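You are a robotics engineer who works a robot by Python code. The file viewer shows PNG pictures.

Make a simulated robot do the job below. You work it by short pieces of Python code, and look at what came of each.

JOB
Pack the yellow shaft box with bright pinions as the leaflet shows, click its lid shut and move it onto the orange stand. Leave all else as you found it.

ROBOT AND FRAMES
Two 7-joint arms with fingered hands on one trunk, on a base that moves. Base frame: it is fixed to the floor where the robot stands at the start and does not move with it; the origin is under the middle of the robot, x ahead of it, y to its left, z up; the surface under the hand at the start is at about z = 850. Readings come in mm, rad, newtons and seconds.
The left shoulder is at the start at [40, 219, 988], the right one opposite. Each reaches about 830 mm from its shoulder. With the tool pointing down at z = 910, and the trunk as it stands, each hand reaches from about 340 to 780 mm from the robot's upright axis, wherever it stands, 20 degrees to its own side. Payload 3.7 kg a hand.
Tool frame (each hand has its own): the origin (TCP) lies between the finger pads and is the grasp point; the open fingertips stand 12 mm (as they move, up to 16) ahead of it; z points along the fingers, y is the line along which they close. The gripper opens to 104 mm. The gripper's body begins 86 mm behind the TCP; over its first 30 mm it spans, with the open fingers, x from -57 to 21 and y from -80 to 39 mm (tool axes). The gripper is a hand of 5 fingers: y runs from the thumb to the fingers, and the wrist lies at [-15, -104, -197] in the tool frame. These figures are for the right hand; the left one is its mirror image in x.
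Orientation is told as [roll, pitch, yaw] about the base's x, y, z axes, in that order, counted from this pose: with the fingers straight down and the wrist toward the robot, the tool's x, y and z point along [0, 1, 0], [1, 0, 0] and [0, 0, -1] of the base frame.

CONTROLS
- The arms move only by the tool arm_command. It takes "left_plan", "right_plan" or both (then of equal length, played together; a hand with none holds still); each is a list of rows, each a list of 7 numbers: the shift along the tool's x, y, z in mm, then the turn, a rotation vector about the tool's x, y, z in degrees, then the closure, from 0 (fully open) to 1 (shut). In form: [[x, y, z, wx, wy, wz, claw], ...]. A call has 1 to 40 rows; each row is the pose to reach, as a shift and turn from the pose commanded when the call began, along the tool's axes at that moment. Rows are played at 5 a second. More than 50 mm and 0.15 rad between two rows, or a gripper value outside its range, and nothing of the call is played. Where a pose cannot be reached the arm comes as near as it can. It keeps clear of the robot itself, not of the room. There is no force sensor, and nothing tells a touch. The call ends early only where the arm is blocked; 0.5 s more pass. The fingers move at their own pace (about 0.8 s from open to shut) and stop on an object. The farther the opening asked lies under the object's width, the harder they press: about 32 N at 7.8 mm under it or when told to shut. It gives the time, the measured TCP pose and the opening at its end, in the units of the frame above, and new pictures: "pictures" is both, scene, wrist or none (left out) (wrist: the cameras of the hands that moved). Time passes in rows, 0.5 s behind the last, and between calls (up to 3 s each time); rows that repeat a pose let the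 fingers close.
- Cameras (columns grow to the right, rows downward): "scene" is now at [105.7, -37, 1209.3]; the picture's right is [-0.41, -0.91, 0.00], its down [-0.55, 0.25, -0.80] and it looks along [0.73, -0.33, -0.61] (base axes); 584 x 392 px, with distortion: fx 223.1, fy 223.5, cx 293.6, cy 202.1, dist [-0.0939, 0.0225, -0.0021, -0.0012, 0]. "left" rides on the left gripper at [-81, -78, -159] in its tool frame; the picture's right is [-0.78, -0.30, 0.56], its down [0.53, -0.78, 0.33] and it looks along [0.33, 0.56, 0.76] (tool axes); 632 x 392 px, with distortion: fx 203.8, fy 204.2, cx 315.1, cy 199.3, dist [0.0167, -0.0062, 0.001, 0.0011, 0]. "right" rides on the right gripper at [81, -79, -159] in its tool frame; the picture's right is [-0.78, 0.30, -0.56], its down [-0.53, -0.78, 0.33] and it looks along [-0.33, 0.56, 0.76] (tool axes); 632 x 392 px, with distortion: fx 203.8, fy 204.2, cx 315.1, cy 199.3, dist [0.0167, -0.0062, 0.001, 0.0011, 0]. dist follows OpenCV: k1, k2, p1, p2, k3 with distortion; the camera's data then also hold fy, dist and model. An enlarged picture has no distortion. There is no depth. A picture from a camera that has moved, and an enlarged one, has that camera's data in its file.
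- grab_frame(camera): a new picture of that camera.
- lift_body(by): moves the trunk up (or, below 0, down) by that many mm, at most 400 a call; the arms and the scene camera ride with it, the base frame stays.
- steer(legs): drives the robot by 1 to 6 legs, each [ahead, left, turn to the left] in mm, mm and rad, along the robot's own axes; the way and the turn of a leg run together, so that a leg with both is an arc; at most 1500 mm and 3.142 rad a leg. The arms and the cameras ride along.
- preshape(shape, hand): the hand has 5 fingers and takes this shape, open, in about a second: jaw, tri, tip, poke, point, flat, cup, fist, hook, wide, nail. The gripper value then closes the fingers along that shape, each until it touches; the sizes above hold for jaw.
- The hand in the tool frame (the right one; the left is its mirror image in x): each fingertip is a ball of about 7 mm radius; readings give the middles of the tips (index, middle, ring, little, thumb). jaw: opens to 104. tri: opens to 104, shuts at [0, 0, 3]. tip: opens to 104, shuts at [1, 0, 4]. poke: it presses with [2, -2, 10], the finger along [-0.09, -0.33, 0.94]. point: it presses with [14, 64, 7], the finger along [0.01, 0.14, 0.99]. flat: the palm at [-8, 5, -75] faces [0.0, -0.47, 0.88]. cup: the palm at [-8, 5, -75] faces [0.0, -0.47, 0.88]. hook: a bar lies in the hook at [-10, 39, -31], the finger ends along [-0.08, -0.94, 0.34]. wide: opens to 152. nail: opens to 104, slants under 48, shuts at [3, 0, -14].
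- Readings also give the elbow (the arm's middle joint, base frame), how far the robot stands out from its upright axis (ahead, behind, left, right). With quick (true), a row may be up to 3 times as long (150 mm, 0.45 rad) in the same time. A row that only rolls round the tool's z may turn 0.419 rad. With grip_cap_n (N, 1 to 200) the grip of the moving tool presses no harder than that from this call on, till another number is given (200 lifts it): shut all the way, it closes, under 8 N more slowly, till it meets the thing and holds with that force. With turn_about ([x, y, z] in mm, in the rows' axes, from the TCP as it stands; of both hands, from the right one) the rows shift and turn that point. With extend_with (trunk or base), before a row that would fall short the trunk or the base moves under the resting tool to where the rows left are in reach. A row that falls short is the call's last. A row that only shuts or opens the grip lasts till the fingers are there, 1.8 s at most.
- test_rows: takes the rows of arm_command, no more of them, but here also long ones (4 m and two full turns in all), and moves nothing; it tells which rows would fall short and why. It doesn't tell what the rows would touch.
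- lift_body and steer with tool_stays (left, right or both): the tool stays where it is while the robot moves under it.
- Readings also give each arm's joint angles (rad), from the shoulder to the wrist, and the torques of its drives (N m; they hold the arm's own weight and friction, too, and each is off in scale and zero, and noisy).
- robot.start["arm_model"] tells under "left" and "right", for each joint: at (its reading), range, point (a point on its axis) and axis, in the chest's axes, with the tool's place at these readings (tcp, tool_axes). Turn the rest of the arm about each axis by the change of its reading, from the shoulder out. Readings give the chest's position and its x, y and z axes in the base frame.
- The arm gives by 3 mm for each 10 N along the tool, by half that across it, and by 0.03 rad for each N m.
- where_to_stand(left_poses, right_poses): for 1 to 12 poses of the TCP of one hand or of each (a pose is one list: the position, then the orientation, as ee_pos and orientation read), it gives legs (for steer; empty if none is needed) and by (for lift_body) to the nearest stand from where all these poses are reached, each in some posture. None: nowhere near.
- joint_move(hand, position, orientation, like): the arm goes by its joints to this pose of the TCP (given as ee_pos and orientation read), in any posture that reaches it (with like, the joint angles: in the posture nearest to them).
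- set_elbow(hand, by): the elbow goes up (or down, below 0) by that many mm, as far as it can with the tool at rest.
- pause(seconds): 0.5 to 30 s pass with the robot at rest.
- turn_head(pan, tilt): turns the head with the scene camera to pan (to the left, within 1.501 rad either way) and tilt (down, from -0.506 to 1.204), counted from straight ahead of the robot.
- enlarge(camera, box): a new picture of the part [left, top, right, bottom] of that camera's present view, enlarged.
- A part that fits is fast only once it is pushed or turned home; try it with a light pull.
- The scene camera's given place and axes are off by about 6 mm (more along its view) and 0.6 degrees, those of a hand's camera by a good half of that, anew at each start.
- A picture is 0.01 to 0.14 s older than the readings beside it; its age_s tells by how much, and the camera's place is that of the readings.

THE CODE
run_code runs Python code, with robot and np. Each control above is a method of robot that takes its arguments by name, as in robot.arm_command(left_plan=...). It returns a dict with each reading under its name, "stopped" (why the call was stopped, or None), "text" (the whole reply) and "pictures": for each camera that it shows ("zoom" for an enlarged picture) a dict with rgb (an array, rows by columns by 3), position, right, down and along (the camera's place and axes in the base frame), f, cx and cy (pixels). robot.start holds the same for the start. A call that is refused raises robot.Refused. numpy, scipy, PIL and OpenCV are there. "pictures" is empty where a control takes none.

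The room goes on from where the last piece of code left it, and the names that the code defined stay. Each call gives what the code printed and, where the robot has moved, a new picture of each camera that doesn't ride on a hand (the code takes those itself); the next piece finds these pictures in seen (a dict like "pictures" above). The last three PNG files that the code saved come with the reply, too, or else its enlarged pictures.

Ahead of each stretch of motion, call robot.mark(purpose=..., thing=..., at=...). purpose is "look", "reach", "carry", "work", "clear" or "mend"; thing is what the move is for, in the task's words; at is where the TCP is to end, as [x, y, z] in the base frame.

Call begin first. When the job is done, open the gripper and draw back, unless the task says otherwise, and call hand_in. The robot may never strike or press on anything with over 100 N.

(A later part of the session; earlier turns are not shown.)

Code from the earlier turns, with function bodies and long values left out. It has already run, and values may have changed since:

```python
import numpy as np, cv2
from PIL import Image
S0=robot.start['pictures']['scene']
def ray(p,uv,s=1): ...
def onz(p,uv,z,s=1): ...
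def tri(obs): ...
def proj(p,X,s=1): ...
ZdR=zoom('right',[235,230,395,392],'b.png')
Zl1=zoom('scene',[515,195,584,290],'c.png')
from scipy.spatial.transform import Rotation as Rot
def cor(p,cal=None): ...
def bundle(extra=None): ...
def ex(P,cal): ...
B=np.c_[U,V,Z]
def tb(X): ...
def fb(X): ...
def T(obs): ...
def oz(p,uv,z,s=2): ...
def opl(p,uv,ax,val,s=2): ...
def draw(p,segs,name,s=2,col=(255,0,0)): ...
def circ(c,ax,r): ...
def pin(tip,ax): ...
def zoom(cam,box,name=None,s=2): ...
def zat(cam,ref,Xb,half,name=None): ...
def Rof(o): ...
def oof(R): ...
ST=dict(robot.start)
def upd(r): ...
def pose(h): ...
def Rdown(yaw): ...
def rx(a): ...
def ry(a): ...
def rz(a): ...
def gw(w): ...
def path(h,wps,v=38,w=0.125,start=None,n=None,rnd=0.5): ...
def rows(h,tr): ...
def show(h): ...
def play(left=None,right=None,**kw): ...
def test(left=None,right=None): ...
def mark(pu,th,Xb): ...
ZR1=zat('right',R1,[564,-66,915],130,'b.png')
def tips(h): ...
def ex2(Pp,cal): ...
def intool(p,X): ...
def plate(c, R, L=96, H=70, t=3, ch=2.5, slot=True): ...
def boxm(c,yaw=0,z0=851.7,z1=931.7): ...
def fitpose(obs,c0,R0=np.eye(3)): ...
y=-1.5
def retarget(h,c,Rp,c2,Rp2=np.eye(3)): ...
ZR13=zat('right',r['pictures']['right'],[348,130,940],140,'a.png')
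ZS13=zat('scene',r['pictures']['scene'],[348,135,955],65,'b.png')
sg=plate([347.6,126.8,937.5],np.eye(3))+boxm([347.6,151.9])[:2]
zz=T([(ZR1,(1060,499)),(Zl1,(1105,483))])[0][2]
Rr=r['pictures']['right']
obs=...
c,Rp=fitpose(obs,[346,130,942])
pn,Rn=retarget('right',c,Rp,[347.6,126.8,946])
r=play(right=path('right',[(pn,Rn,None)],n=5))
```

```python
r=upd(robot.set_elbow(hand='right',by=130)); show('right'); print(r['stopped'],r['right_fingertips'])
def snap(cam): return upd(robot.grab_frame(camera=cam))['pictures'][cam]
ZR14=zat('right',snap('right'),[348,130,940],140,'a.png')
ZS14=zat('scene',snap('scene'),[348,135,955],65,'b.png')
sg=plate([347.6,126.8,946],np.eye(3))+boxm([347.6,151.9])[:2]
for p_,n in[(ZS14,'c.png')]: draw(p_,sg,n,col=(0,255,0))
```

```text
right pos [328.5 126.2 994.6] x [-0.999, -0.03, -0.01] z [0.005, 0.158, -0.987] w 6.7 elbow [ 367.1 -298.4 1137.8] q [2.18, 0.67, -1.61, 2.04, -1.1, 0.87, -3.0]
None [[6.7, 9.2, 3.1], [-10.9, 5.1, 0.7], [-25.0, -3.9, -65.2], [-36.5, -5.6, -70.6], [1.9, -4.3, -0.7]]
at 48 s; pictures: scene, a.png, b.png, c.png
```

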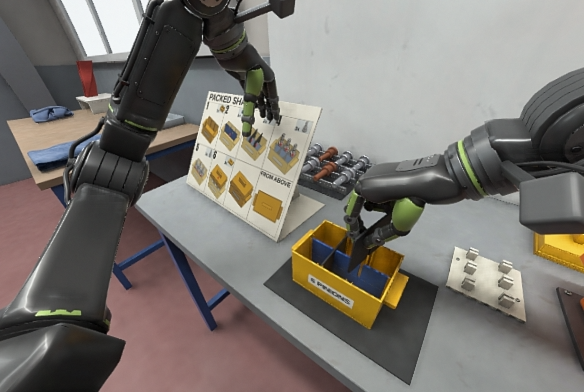

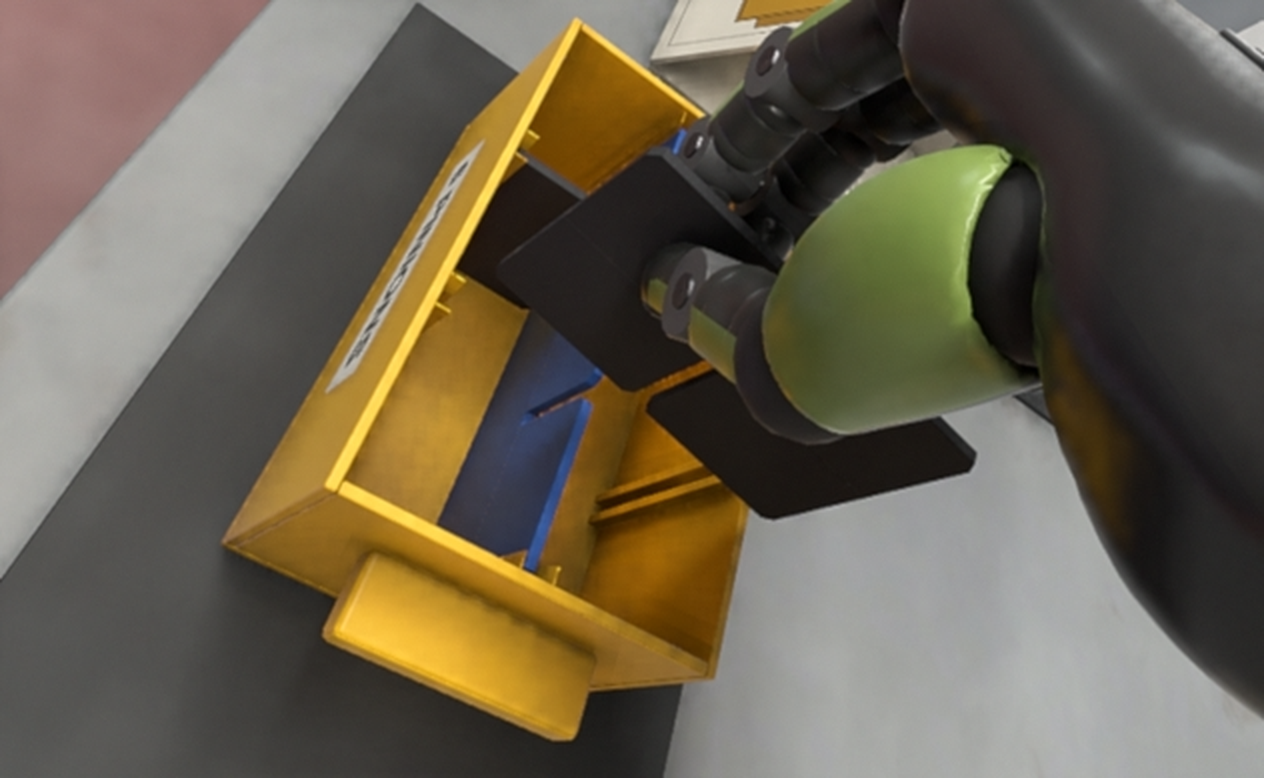

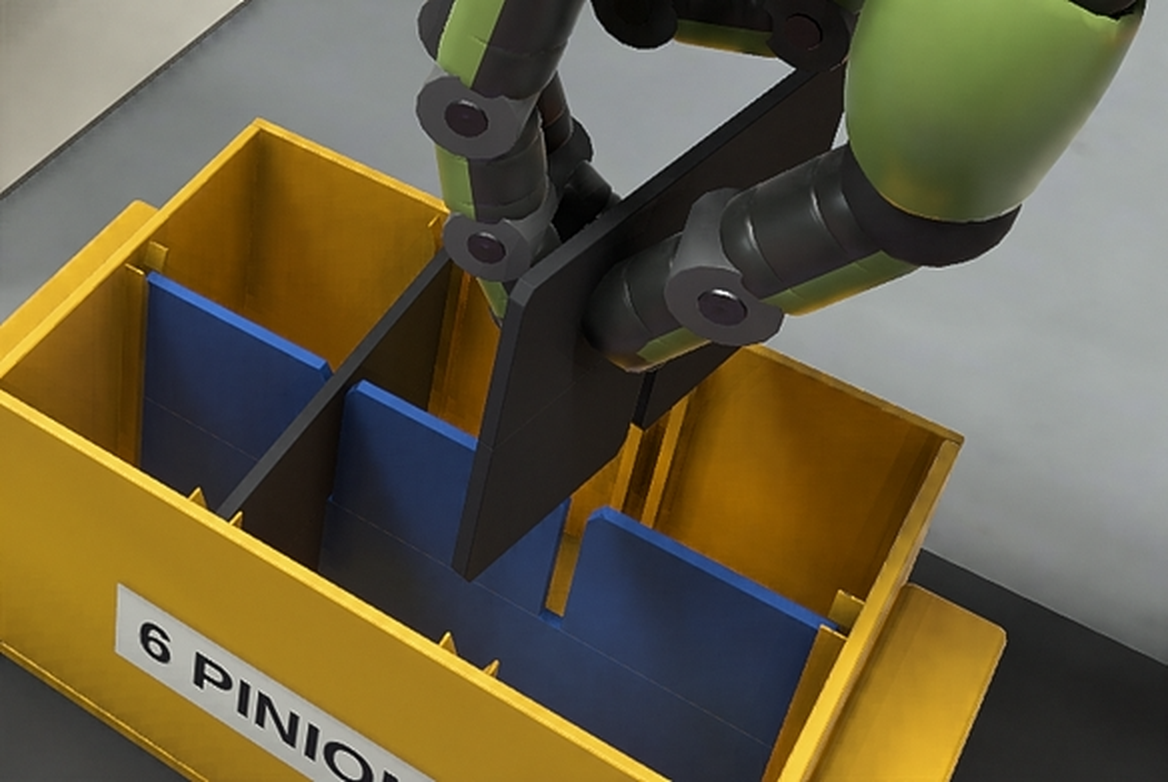

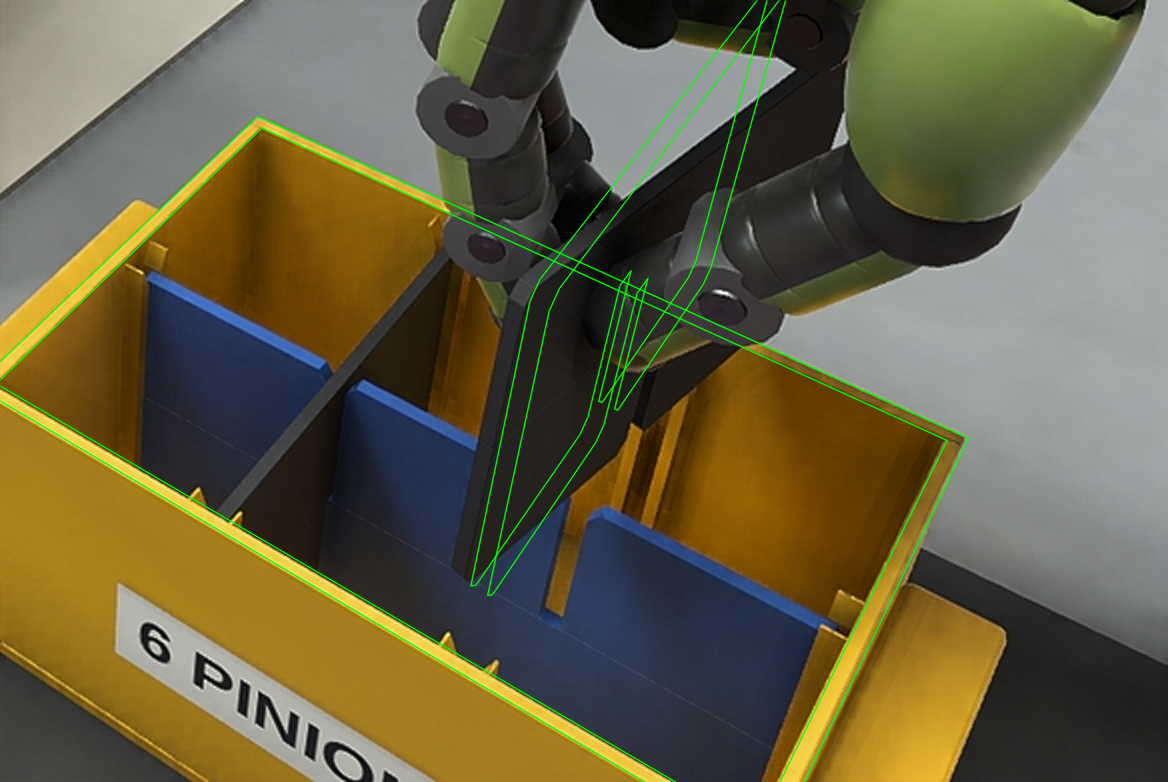

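```python
p,R=pose('right')
r=play(right=[(p,R,1.0)],grip_cap_n=12)
def ft(r,h='right'): return r[h+'_grip_width'],[r[h+'_fingertips'][i] for i in(0,1,4)]
print(ft(r))
for i in range(3):
    r=upd(robot.pause(seconds=0.5)); print(r['time_s'],ft(r))
ZR15=zat('right',snap('right'),[348,130,940],140,'a.png')
ZS15=zat('scene',snap('scene'),[348,135,955],65,'b.png')
```

```text
right pos [328.2 126.1 994.7] x [-0.999, -0.03, -0.012] z [0.007, 0.158, -0.987] w 6.3 elbow [ 367.1 -298.4 1137.8] q [2.18, 0.67, -1.6, 2.04, -1.1, 0.87, -3.0]
   err [-0.3 -0.1  0.1] [ 0.  -0.1 -0. ]
(6.3, [[8.4, 7.8, 1.6], [-9.7, 7.3, 2.4], [1.3, -5.1, 1.0]])
49.1 (6.3, [[7.6, 7.9, 2.9], [-9.1, 7.8, 1.8], [0.1, -5.8, 1.6]])
49.6 (6.4, [[7.3, 8.2, 2.0], [-10.2, 7.4, 3.0], [0.1, -5.8, 1.6]])
50.1 (6.4, [[7.3, 8.2, 2.0], [-10.2, 7.4, 3.0], [0.1, -5.8, 1.6]])
at 50 s; pictures: scene, a.png, b.png
```

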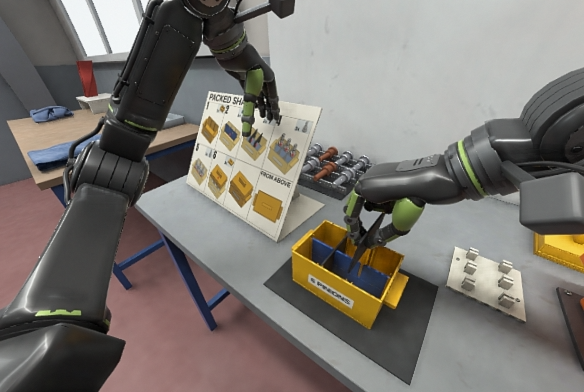

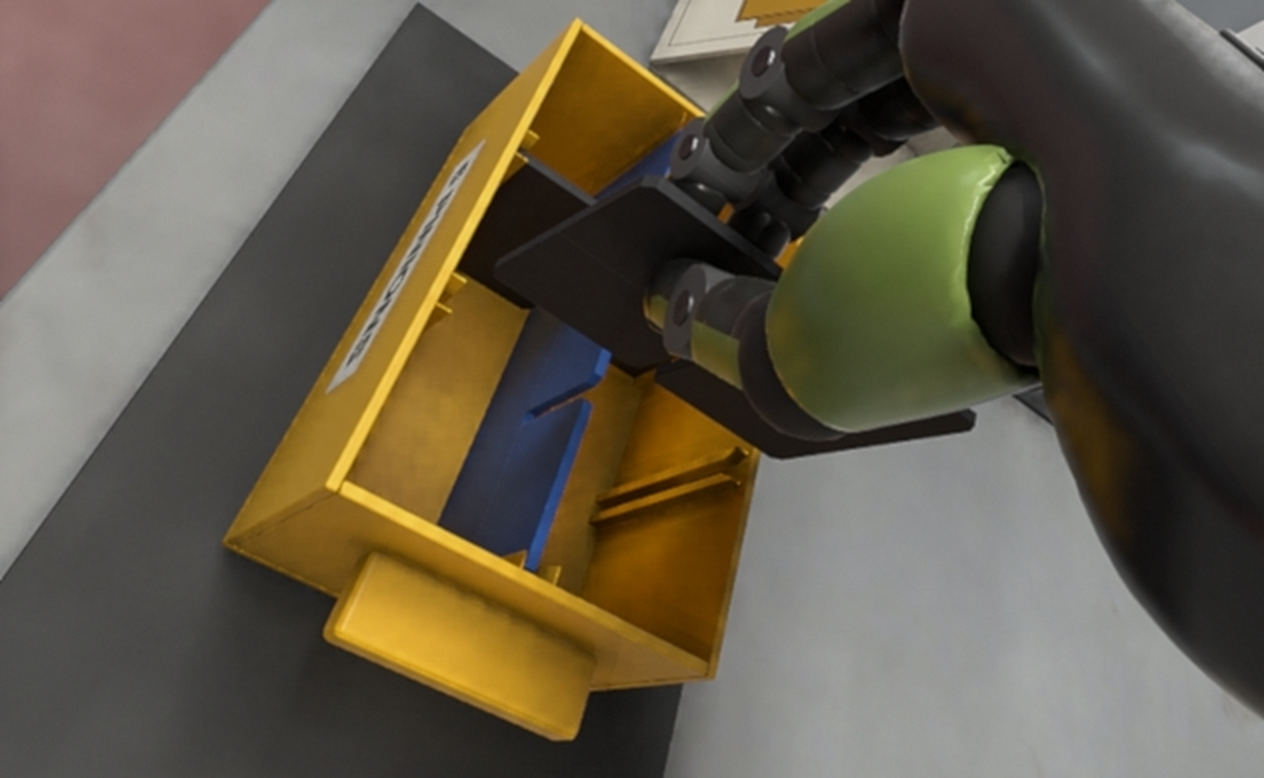

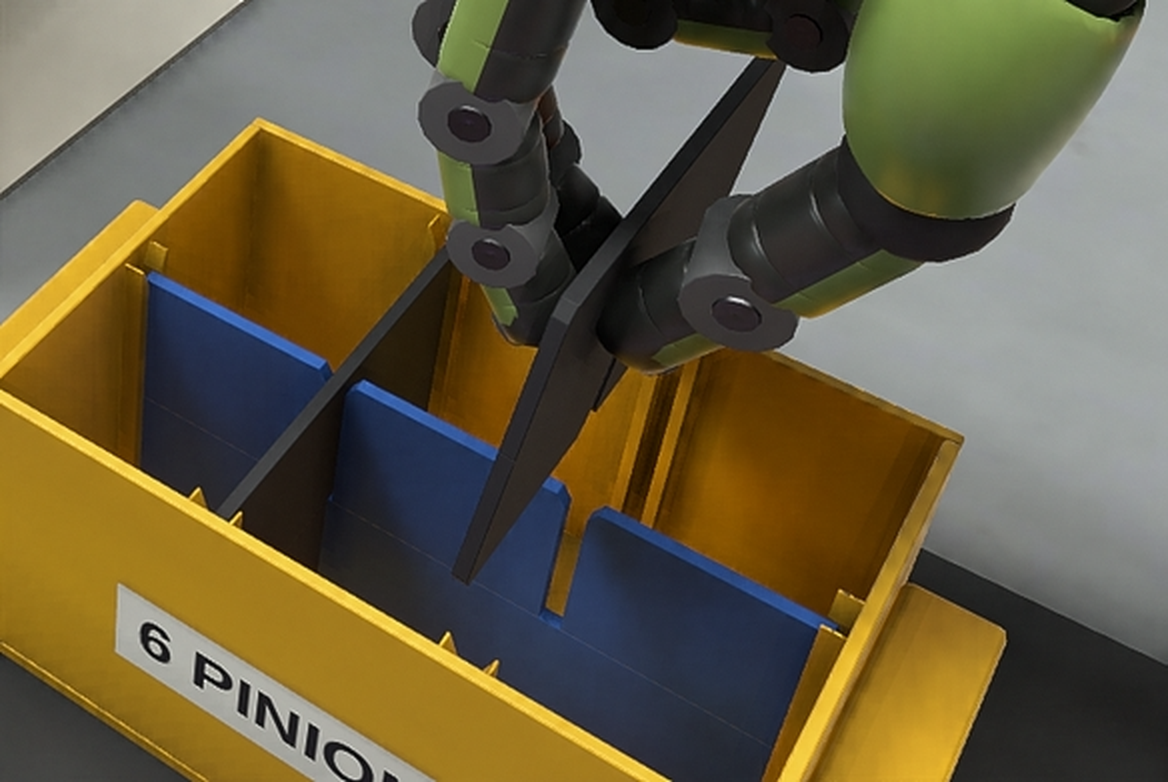

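```python
obs=[((-45.5,y,0),ZS15,(469,584)),((-45.5,-y,0),ZS15,(452,576)),((-48,y,67.5),ZS15,(569,323)),((-48,-y,67.5),ZS15,(551,317)),((4.8,y,0),ZS15,(597,411)),
((-45.5,y,0),ZR15,(495,279)),((45.5,y,0),ZR15,(775,459)),((48,y,67.5),ZR15,(972,429)),((-4.8,y,0),ZR15,(632,376)),((4.8,y,0),ZR15,(656,382)),((-48,-y,67.5),ZR15,(647,175))]
c,Rp=fitpose(obs,[346,130,942])
sg=plate(c,Rp)+boxm([347.6,151.9])[:2]
for p_,n in[(ZR15,'a.png'),(ZS15,'c.png')]: draw(p_,sg,n,col=(0,255,0))
pn,Rn=retarget('right',c,Rp,[347.6,126.8,938])
print(pn,Rot.from_matrix(Rn@Rdown(90).T).as_rotvec(degrees=True))
# arm model
AM=robot.start['arm_model']
def fk(h,q,full=False):
    m=AM[h];R=np.eye(3);t=np.zeros(3);pts=[];axs=[]
    for i in range(7):
        a=np.array(m['axis'][i],float);a/=np.linalg.norm(a);pt=np.array(m['point'][i],float)
        pts.append(R@pt+t);axs.append(R@a)
        Ri=Rot.from_rotvec(a*(q[i]-m['at'][i])).as_matrix()
        t=t+R@(pt-Ri@pt);R=R@Ri
    A=np.array(m['tool_axes']).T;u_,_,vt=np.linalg.svd(A)
    return R@np.array(m['tcp'])+t,R@(u_@vt),np.array(pts),np.array(axs)
def chest(): return tb(ST['chest position']),B.T@np.array(ST['chest axes']).T
cp,cR=chest();p_,R_,pts,_=fk('right',ST['right_joint angles']);print(cp+cR@p_,pose('right')[0],cp+cR@pts[3])
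```

```text
fit [350.5 131.5 940.8   6.    0.9  -0.3] res [ 1.1  1.9  2.9  2.   3.5  2.3  3.8  7.7 11.   2.6  0.5]
[324.5 126.9 991.9] [ 3.  -1.3  2.2]
[327.6 124.  995.1] [328.2 126.1 994.7] [ 368.1 -299.9 1135.4]
at 50 s; pictures: a.png, c.png
```

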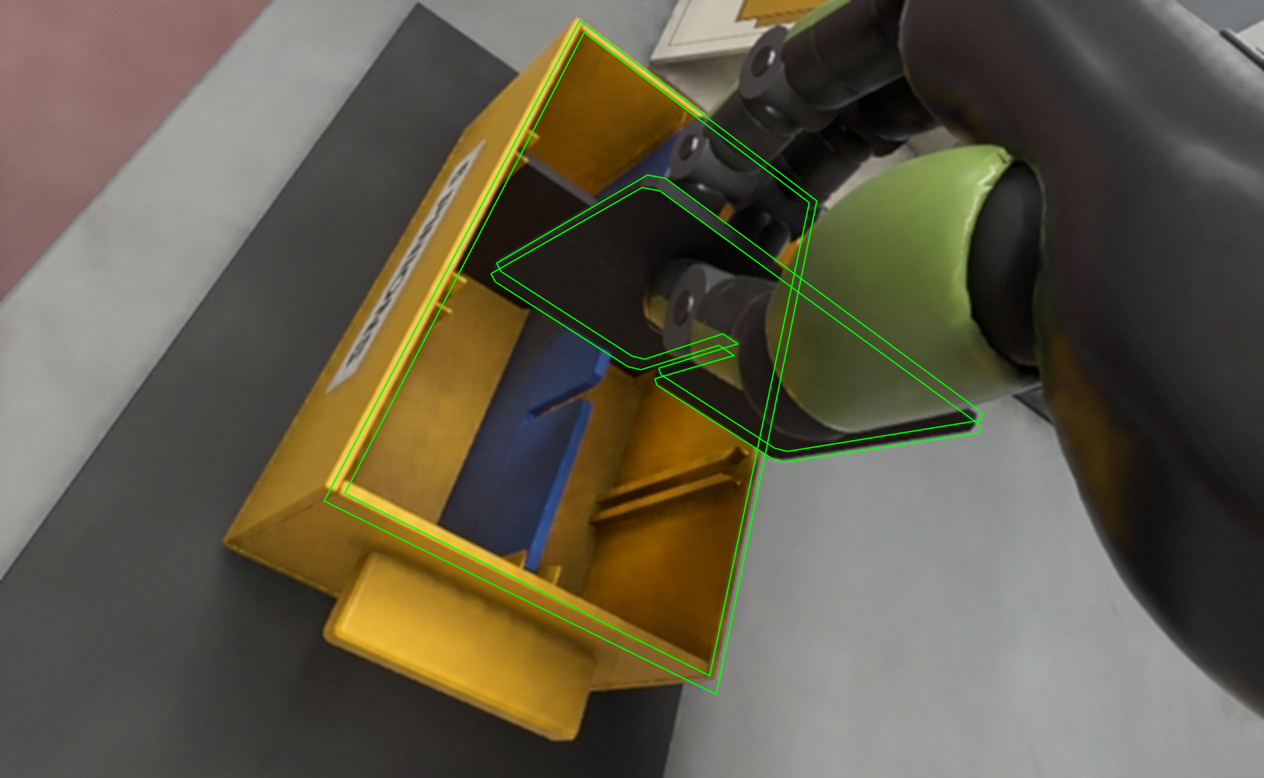

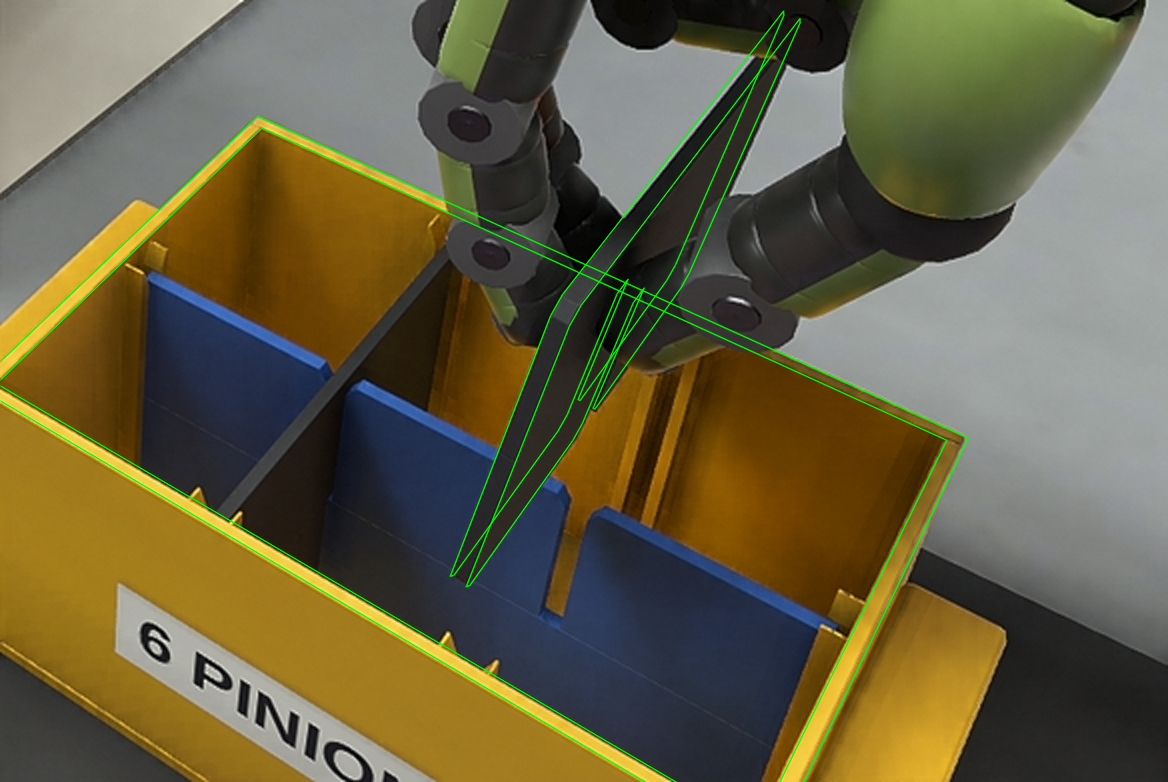

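```python
def ik(h,p,R,q0,ch=None,extra=None,iters=60,lim=True):
    cp,cR=ch or chest(); pt=cR.T@(np.array(p,float)-cp);Rt=cR.T@R
    q=np.array(q0,float);rg=np.array(AM[h]['range'])
    for it in range(iters):
        pp,RR,pts,axs=fk(h,q)
        e=np.r_[(pt-pp)/300,Rot.from_matrix(Rt@RR.T).as_rotvec()]
        J=np.r_[np.cross(axs,pp-pts).T/300,axs.T]
        if extra is not None:  # elbow height (bench z)
            el=pts[3];Je=np.zeros(7);Je[:3]=(np.cross(axs[:3],el-pts[:3])@cR.T)[:,2]/300
            e=np.r_[e,(extra-(cp+cR@el)[2])/300];J=np.r_[J,Je[None]]
        if np.abs(e).max()<1e-4: break
        dq=J.T@np.linalg.solve(J@J.T+1e-4*np.eye(len(e)),e)
        q=q+dq*min(1,0.4/np.abs(dq).max())
    pp,RR,pts,axs=fk(h,q)
    return q,np.abs(e).max(),cp+pts@cR.T
q0=ST['right_joint angles']
for z in(992,950,906):
    for ez in (1140,1110,1080,1050):
        q,e,pts=ik('right',[pn[0],pn[1],z],Rn,q0,extra=ez);print(z,ez,np.round(q,2).tolist(),round(e,4),pts[3])
```

```text
992 1140 [2.17, 0.59, -1.56, 1.98, -1.11, 0.99, -2.98] 0.0 [ 374.  -275.5 1140. ]
992 1110 [2.02, 0.58, -1.39, 1.98, -1.21, 1.11, -2.92] 0.0 [ 391.6 -266.6 1110. ]
992 1080 [1.89, 0.55, -1.23, 1.98, -1.3, 1.23, -2.88] 0.0 [ 405.7 -253.7 1080. ]
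992 1050 [1.76, 0.5, -1.08, 1.98, -1.38, 1.36, -2.85] 0.0 [ 416.2 -237.  1050. ]
950 1140 [2.18, 0.6, -1.7, 2.06, -1.16, 0.85, -2.96] 0.0 [ 372.9 -278.9 1140. ]
950 1110 [2.04, 0.61, -1.54, 2.06, -1.26, 0.97, -2.91] 0.0 [ 389.4 -274.8 1110. ]
950 1080 [1.91, 0.6, -1.39, 2.06, -1.34, 1.08, -2.87] 0.0 [ 402.7 -267.2 1080. ]
950 1050 [1.78, 0.57, -1.24, 2.06, -1.41, 1.2, -2.84] 0.0 [ 413.  -256.2 1050. ]
906 1140 [2.19, 0.59, -1.84, 2.13, -1.26, 0.71, -2.92] 0.0 [ 373.9 -275.7 1140. ]
906 1110 [2.05, 0.61, -1.69, 2.13, -1.35, 0.82, -2.87] 0.0 [ 389.  -276.3 1110. ]
906 1080 [1.92, 0.62, -1.55, 2.13, -1.42, 0.94, -2.84] 0.0 [ 401.1 -273.7 1080. ]
906 1050 [1.8, 0.61, -1.41, 2.13, -1.48, 1.05, -2.83] 0.0 [ 410.4 -268.  1050. ]
at 50 s; pictures: none, as the robot has not moved
```

```python
mark('carry','second black cross divider',[324.5,127,908])
pn,Rn=retarget('right',c,Rp,[347.6,126.8,936.5])
r=play(right=path('right',[(pn,Rn,None)],n=4),pictures='both'); print(ft(r))
ZR16=zat('right',r['pictures']['right'],[348,130,940],140,'a.png')
ZS16=zat('scene',r['pictures']['scene'],[348,135,955],65,'b.png')
sg=plate([347.6,126.8,936.5],np.eye(3))+boxm([347.6,151.9])[:2]
for p_,n in[(ZR16,'a.png'),(ZS16,'c.png')]: draw(p_,sg,n,col=(0,255,0))
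```

```text
right pos [324.6 127.5 990.3] x [-0.999, -0.041, -0.024] z [0.022, 0.056, -0.998] w 6.4 elbow [ 370.4 -278.5 1150.4] q [2.21, 0.6, -1.61, 1.99, -1.08, 0.96, -3.0]
   err [ 0.   0.6 -0.1] [ 0.1 -0.   0.3]
(6.4, [[7.3, 8.2, 2.0], [-10.2, 7.4, 3.0], [0.1, -5.8, 1.6]])
at 51 s; pictures: scene, b.png, a.png, c.png
```

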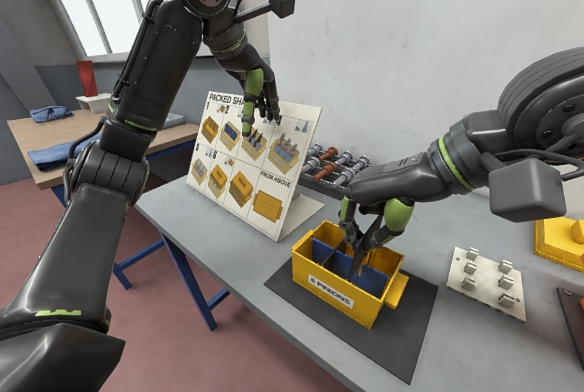

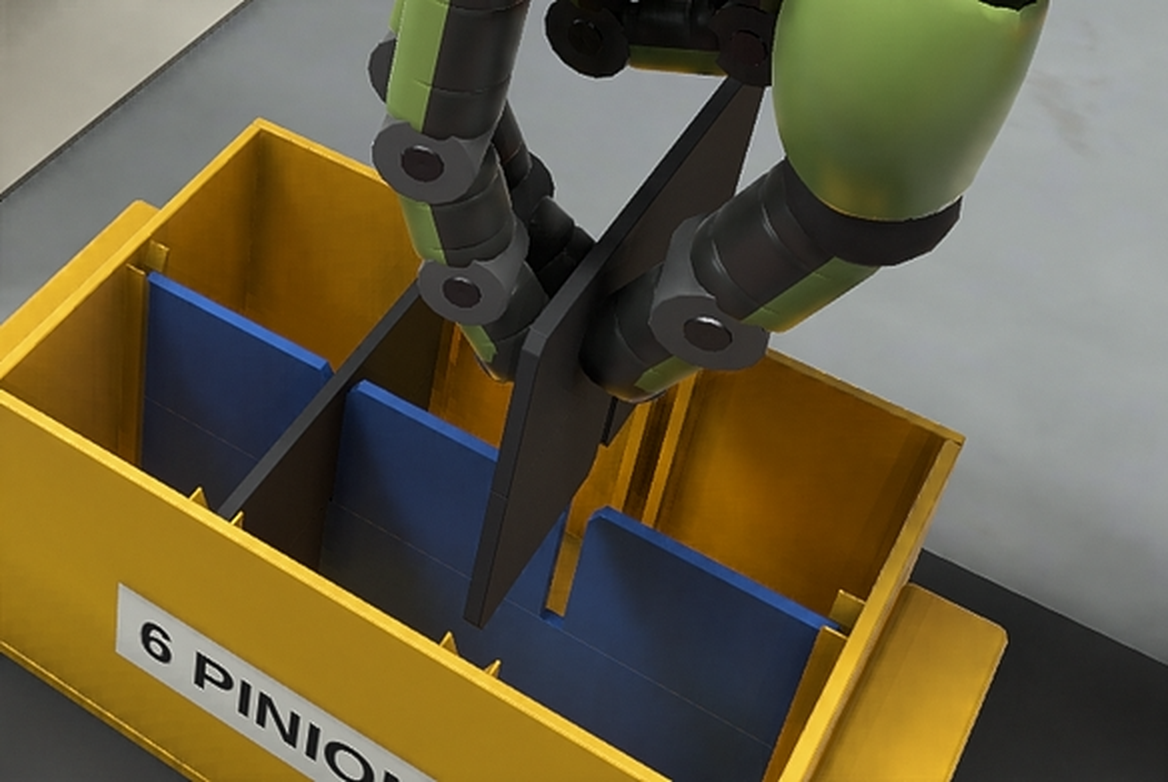

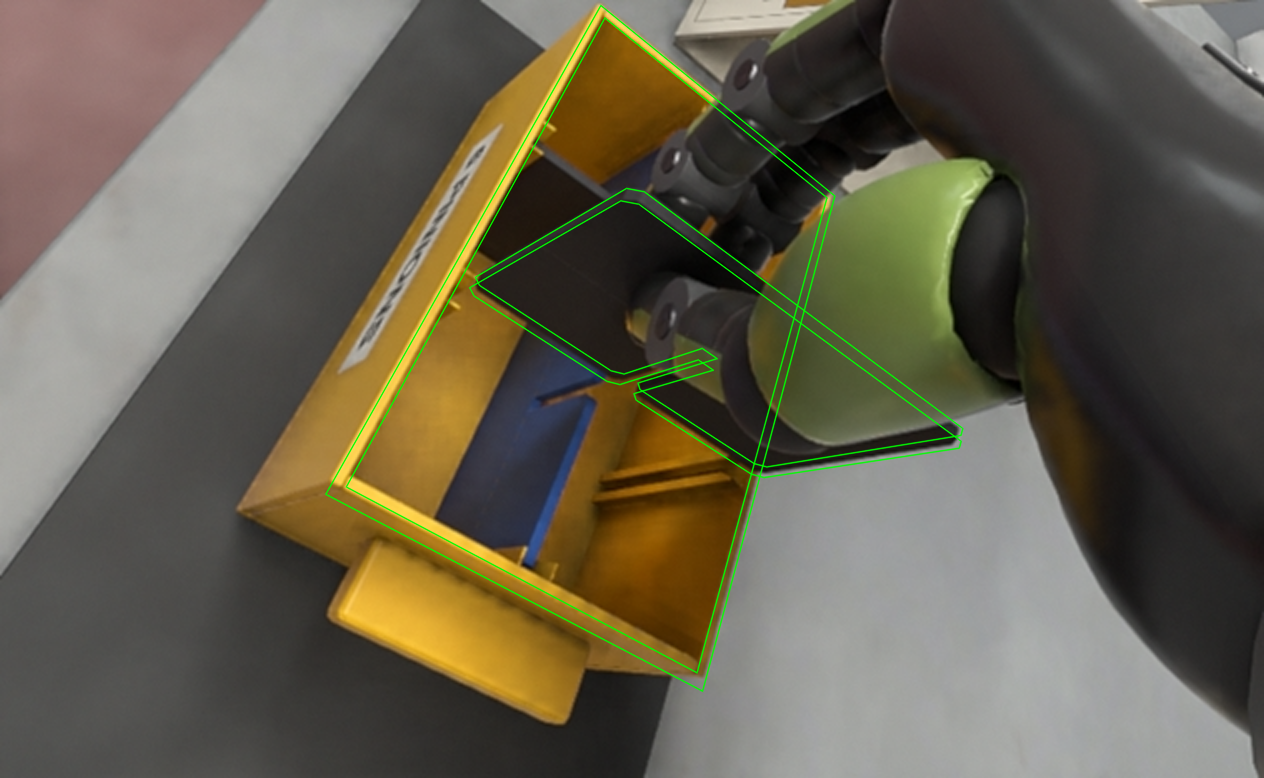

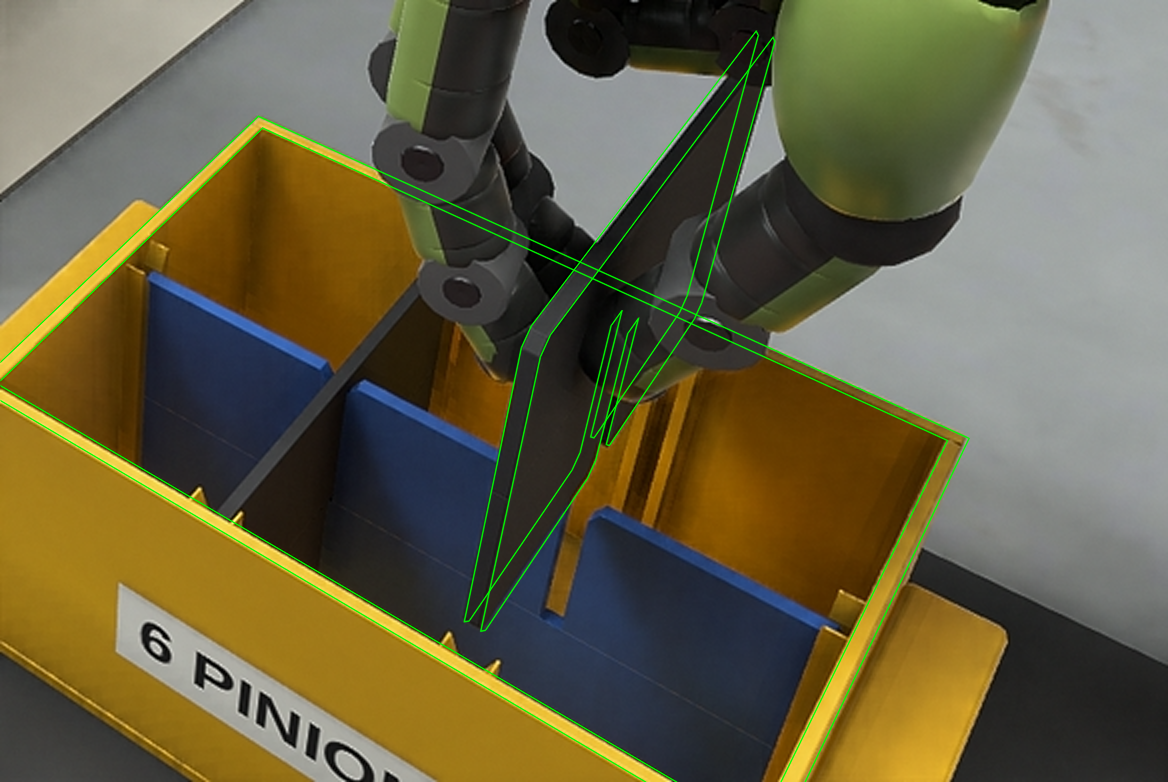

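```python
p,R=pose('right');pk=p;Rk3=R
r=play(right=path('right',[(pk+[0,0,-28],None,None)],v=7),pictures='both'); print(ft(r))
ZR17=zat('right',r['pictures']['right'],[348,130,930],140,'a.png')
ZS17=zat('scene',r['pictures']['scene'],[348,135,935],65,'b.png')
```

```text
right pos [324.9 127.1 962.3] x [-0.999, -0.042, -0.023] z [0.021, 0.056, -0.998] w 5.4 elbow [ 372.6 -281.1 1142.6] q [2.18, 0.61, -1.66, 2.05, -1.14, 0.89, -2.98]
   err [ 0.3 -0.4 -0. ] [-0.   0.1  0. ]
(5.4, [[9.0, 8.9, 2.8], [-10.2, 7.4, 3.0], [0.0, -4.6, 2.4]])
at 53 s; pictures: scene, a.png, b.png
```

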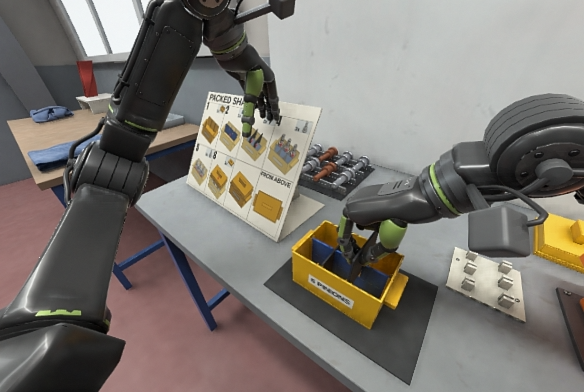

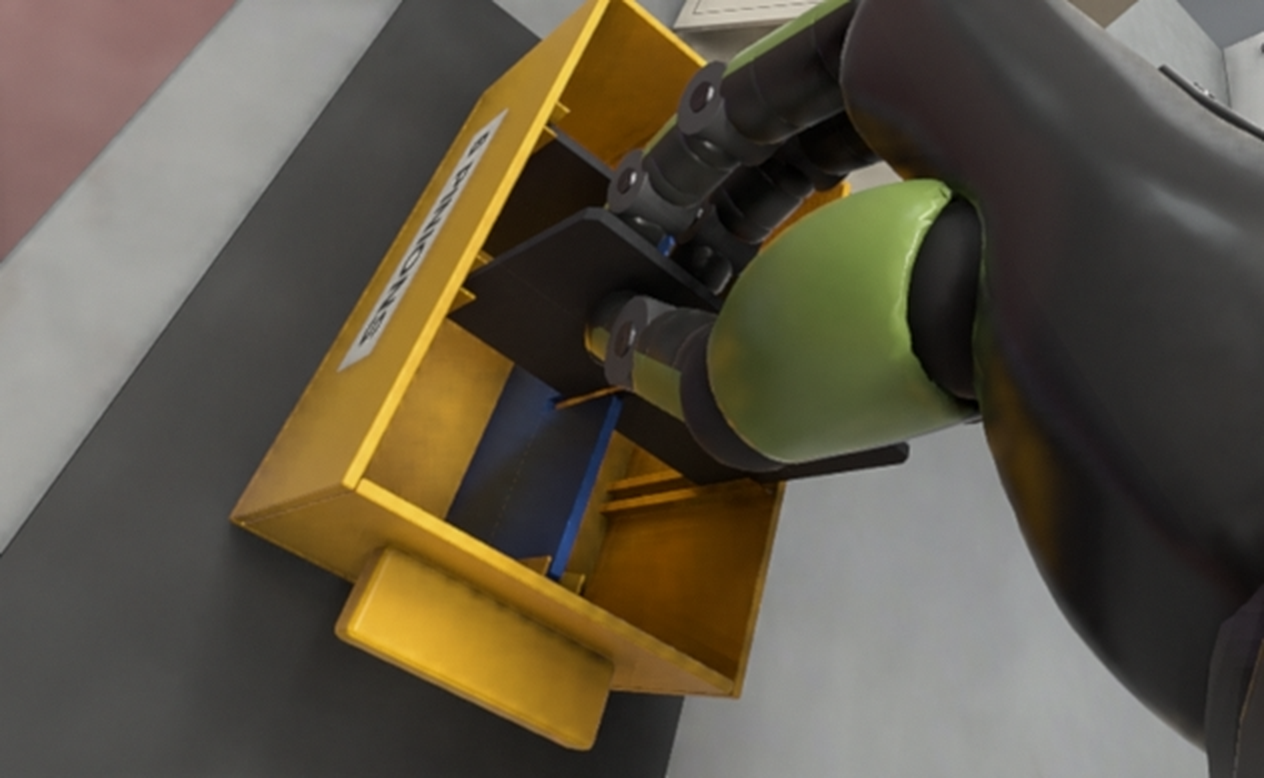

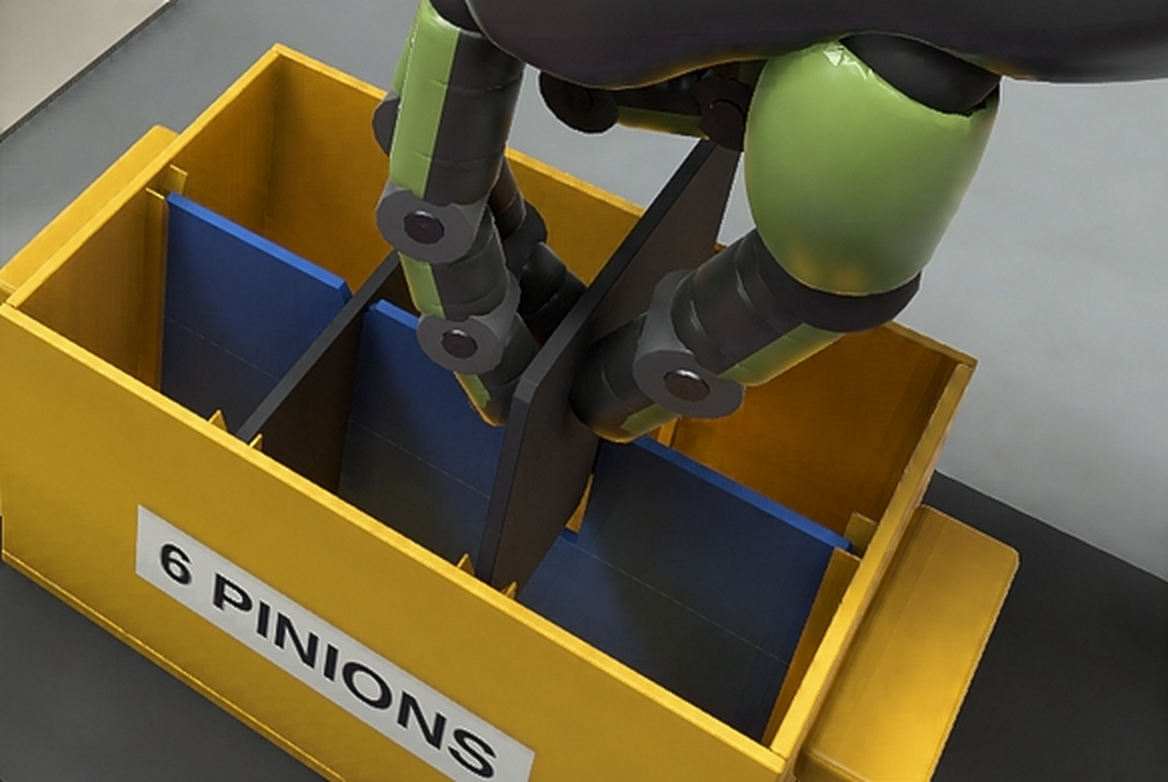

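```python
r=play(right=path('right',[([pk[0],pk[1],907],Rk3,None)],v=14),pictures='both'); print(ft(r),r['right_joint torques'])
ZR18=zat('right',r['pictures']['right'],[348,130,915],150,'a.png')
ZS18=zat('scene',r['pictures']['scene'],[348,135,915],65,'b.png')
```

```text
right pos [324.  127.5 910.4] x [-0.999, -0.04, -0.026] z [0.023, 0.063, -0.998] w 5.4 elbow [ 380.6 -278.  1126.8] q [2.12, 0.61, -1.76, 2.13, -1.3, 0.77, -2.9]
   err [-0.6 -0.   3.4] [ 0.4 -0.1 -0.1]
(5.4, [[9.0, 8.9, 2.8], [-10.2, 7.4, 3.0], [0.0, -4.6, 2.4]]) [10.3, -0.25, 3.31, -1.71, -0.49, -0.08, -0.24]
at 54 s; pictures: scene, a.png, b.png
```

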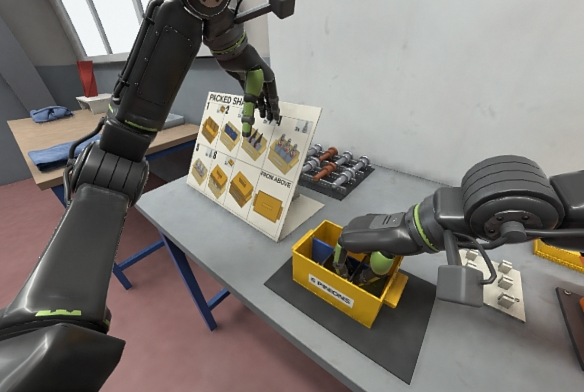

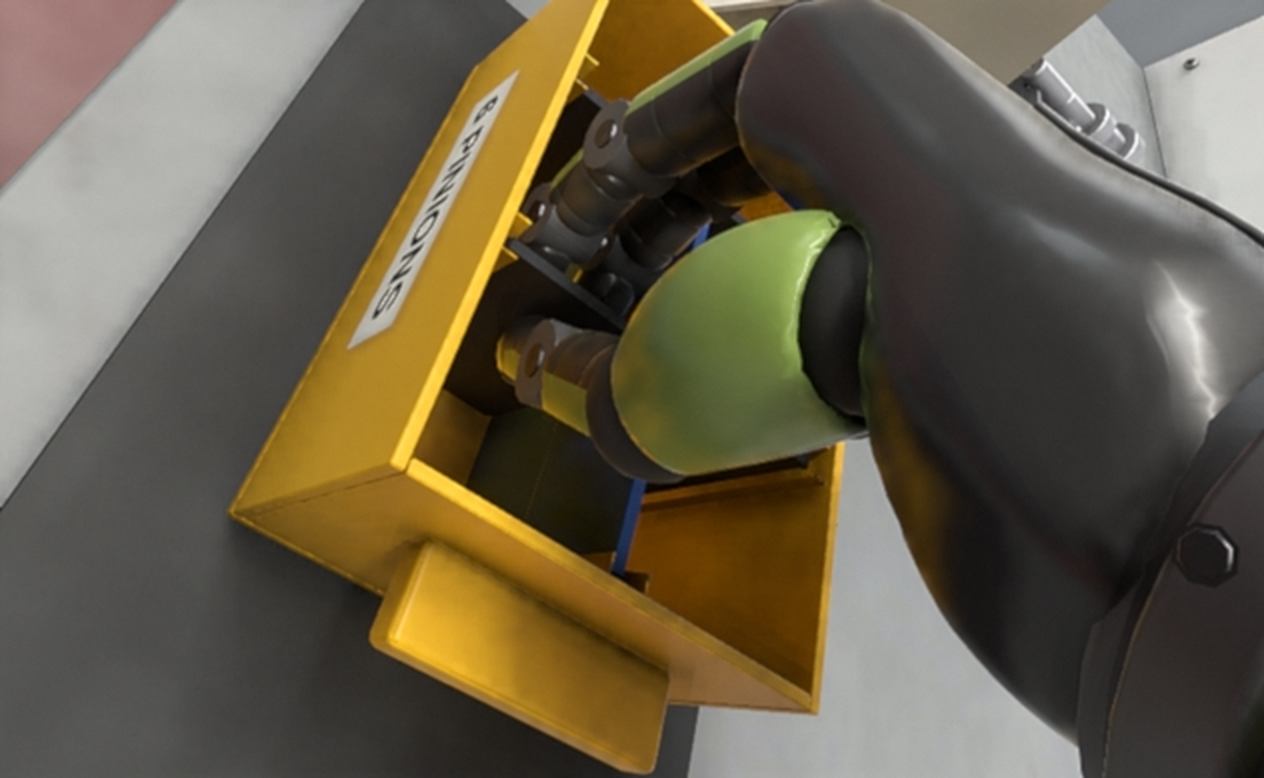

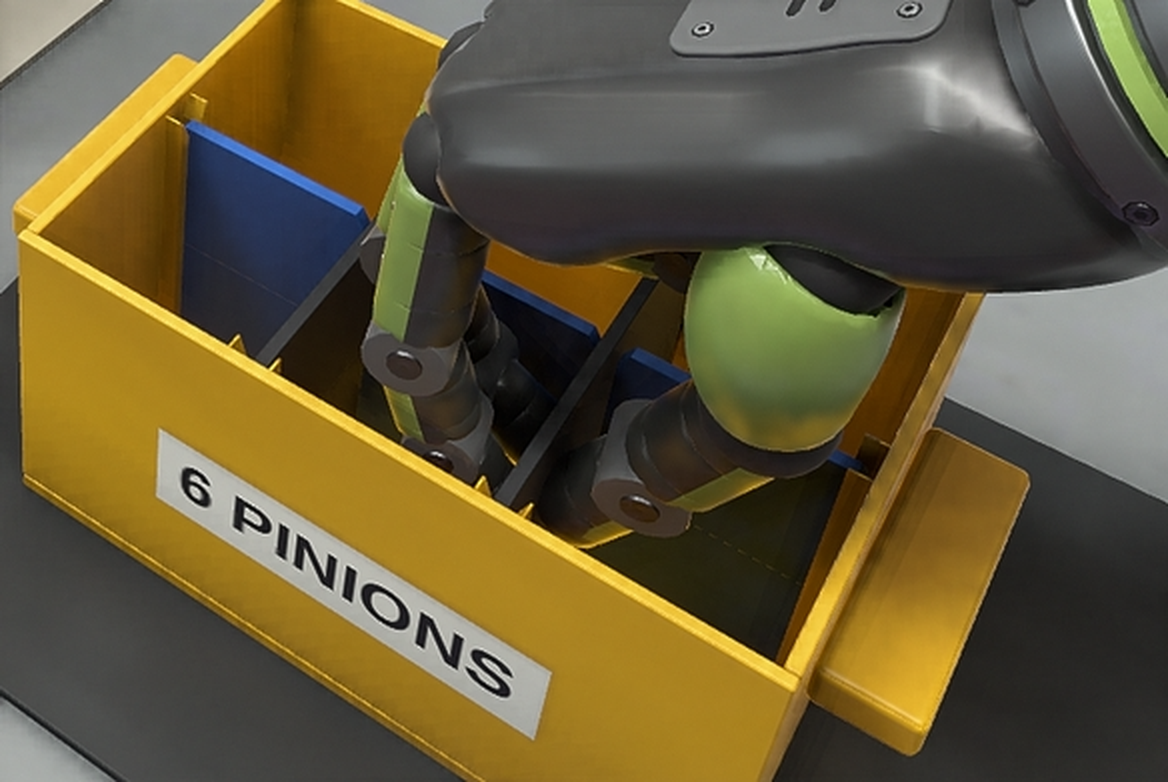

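```python
Ra=snap('right'); Image.fromarray(Ra['rgb']).resize((1264,784),Image.LANCZOS).save('a.png')
Zs=zoom('scene',[90,190,350,392],'b.png')
Image.fromarray(S0['rgb'][300:392,:]).resize((1168*1,184),Image.LANCZOS).save('c.png')
Rr['cam']='right'
```

```text
at 54 s; pictures: a.png, b.png, c.png
```

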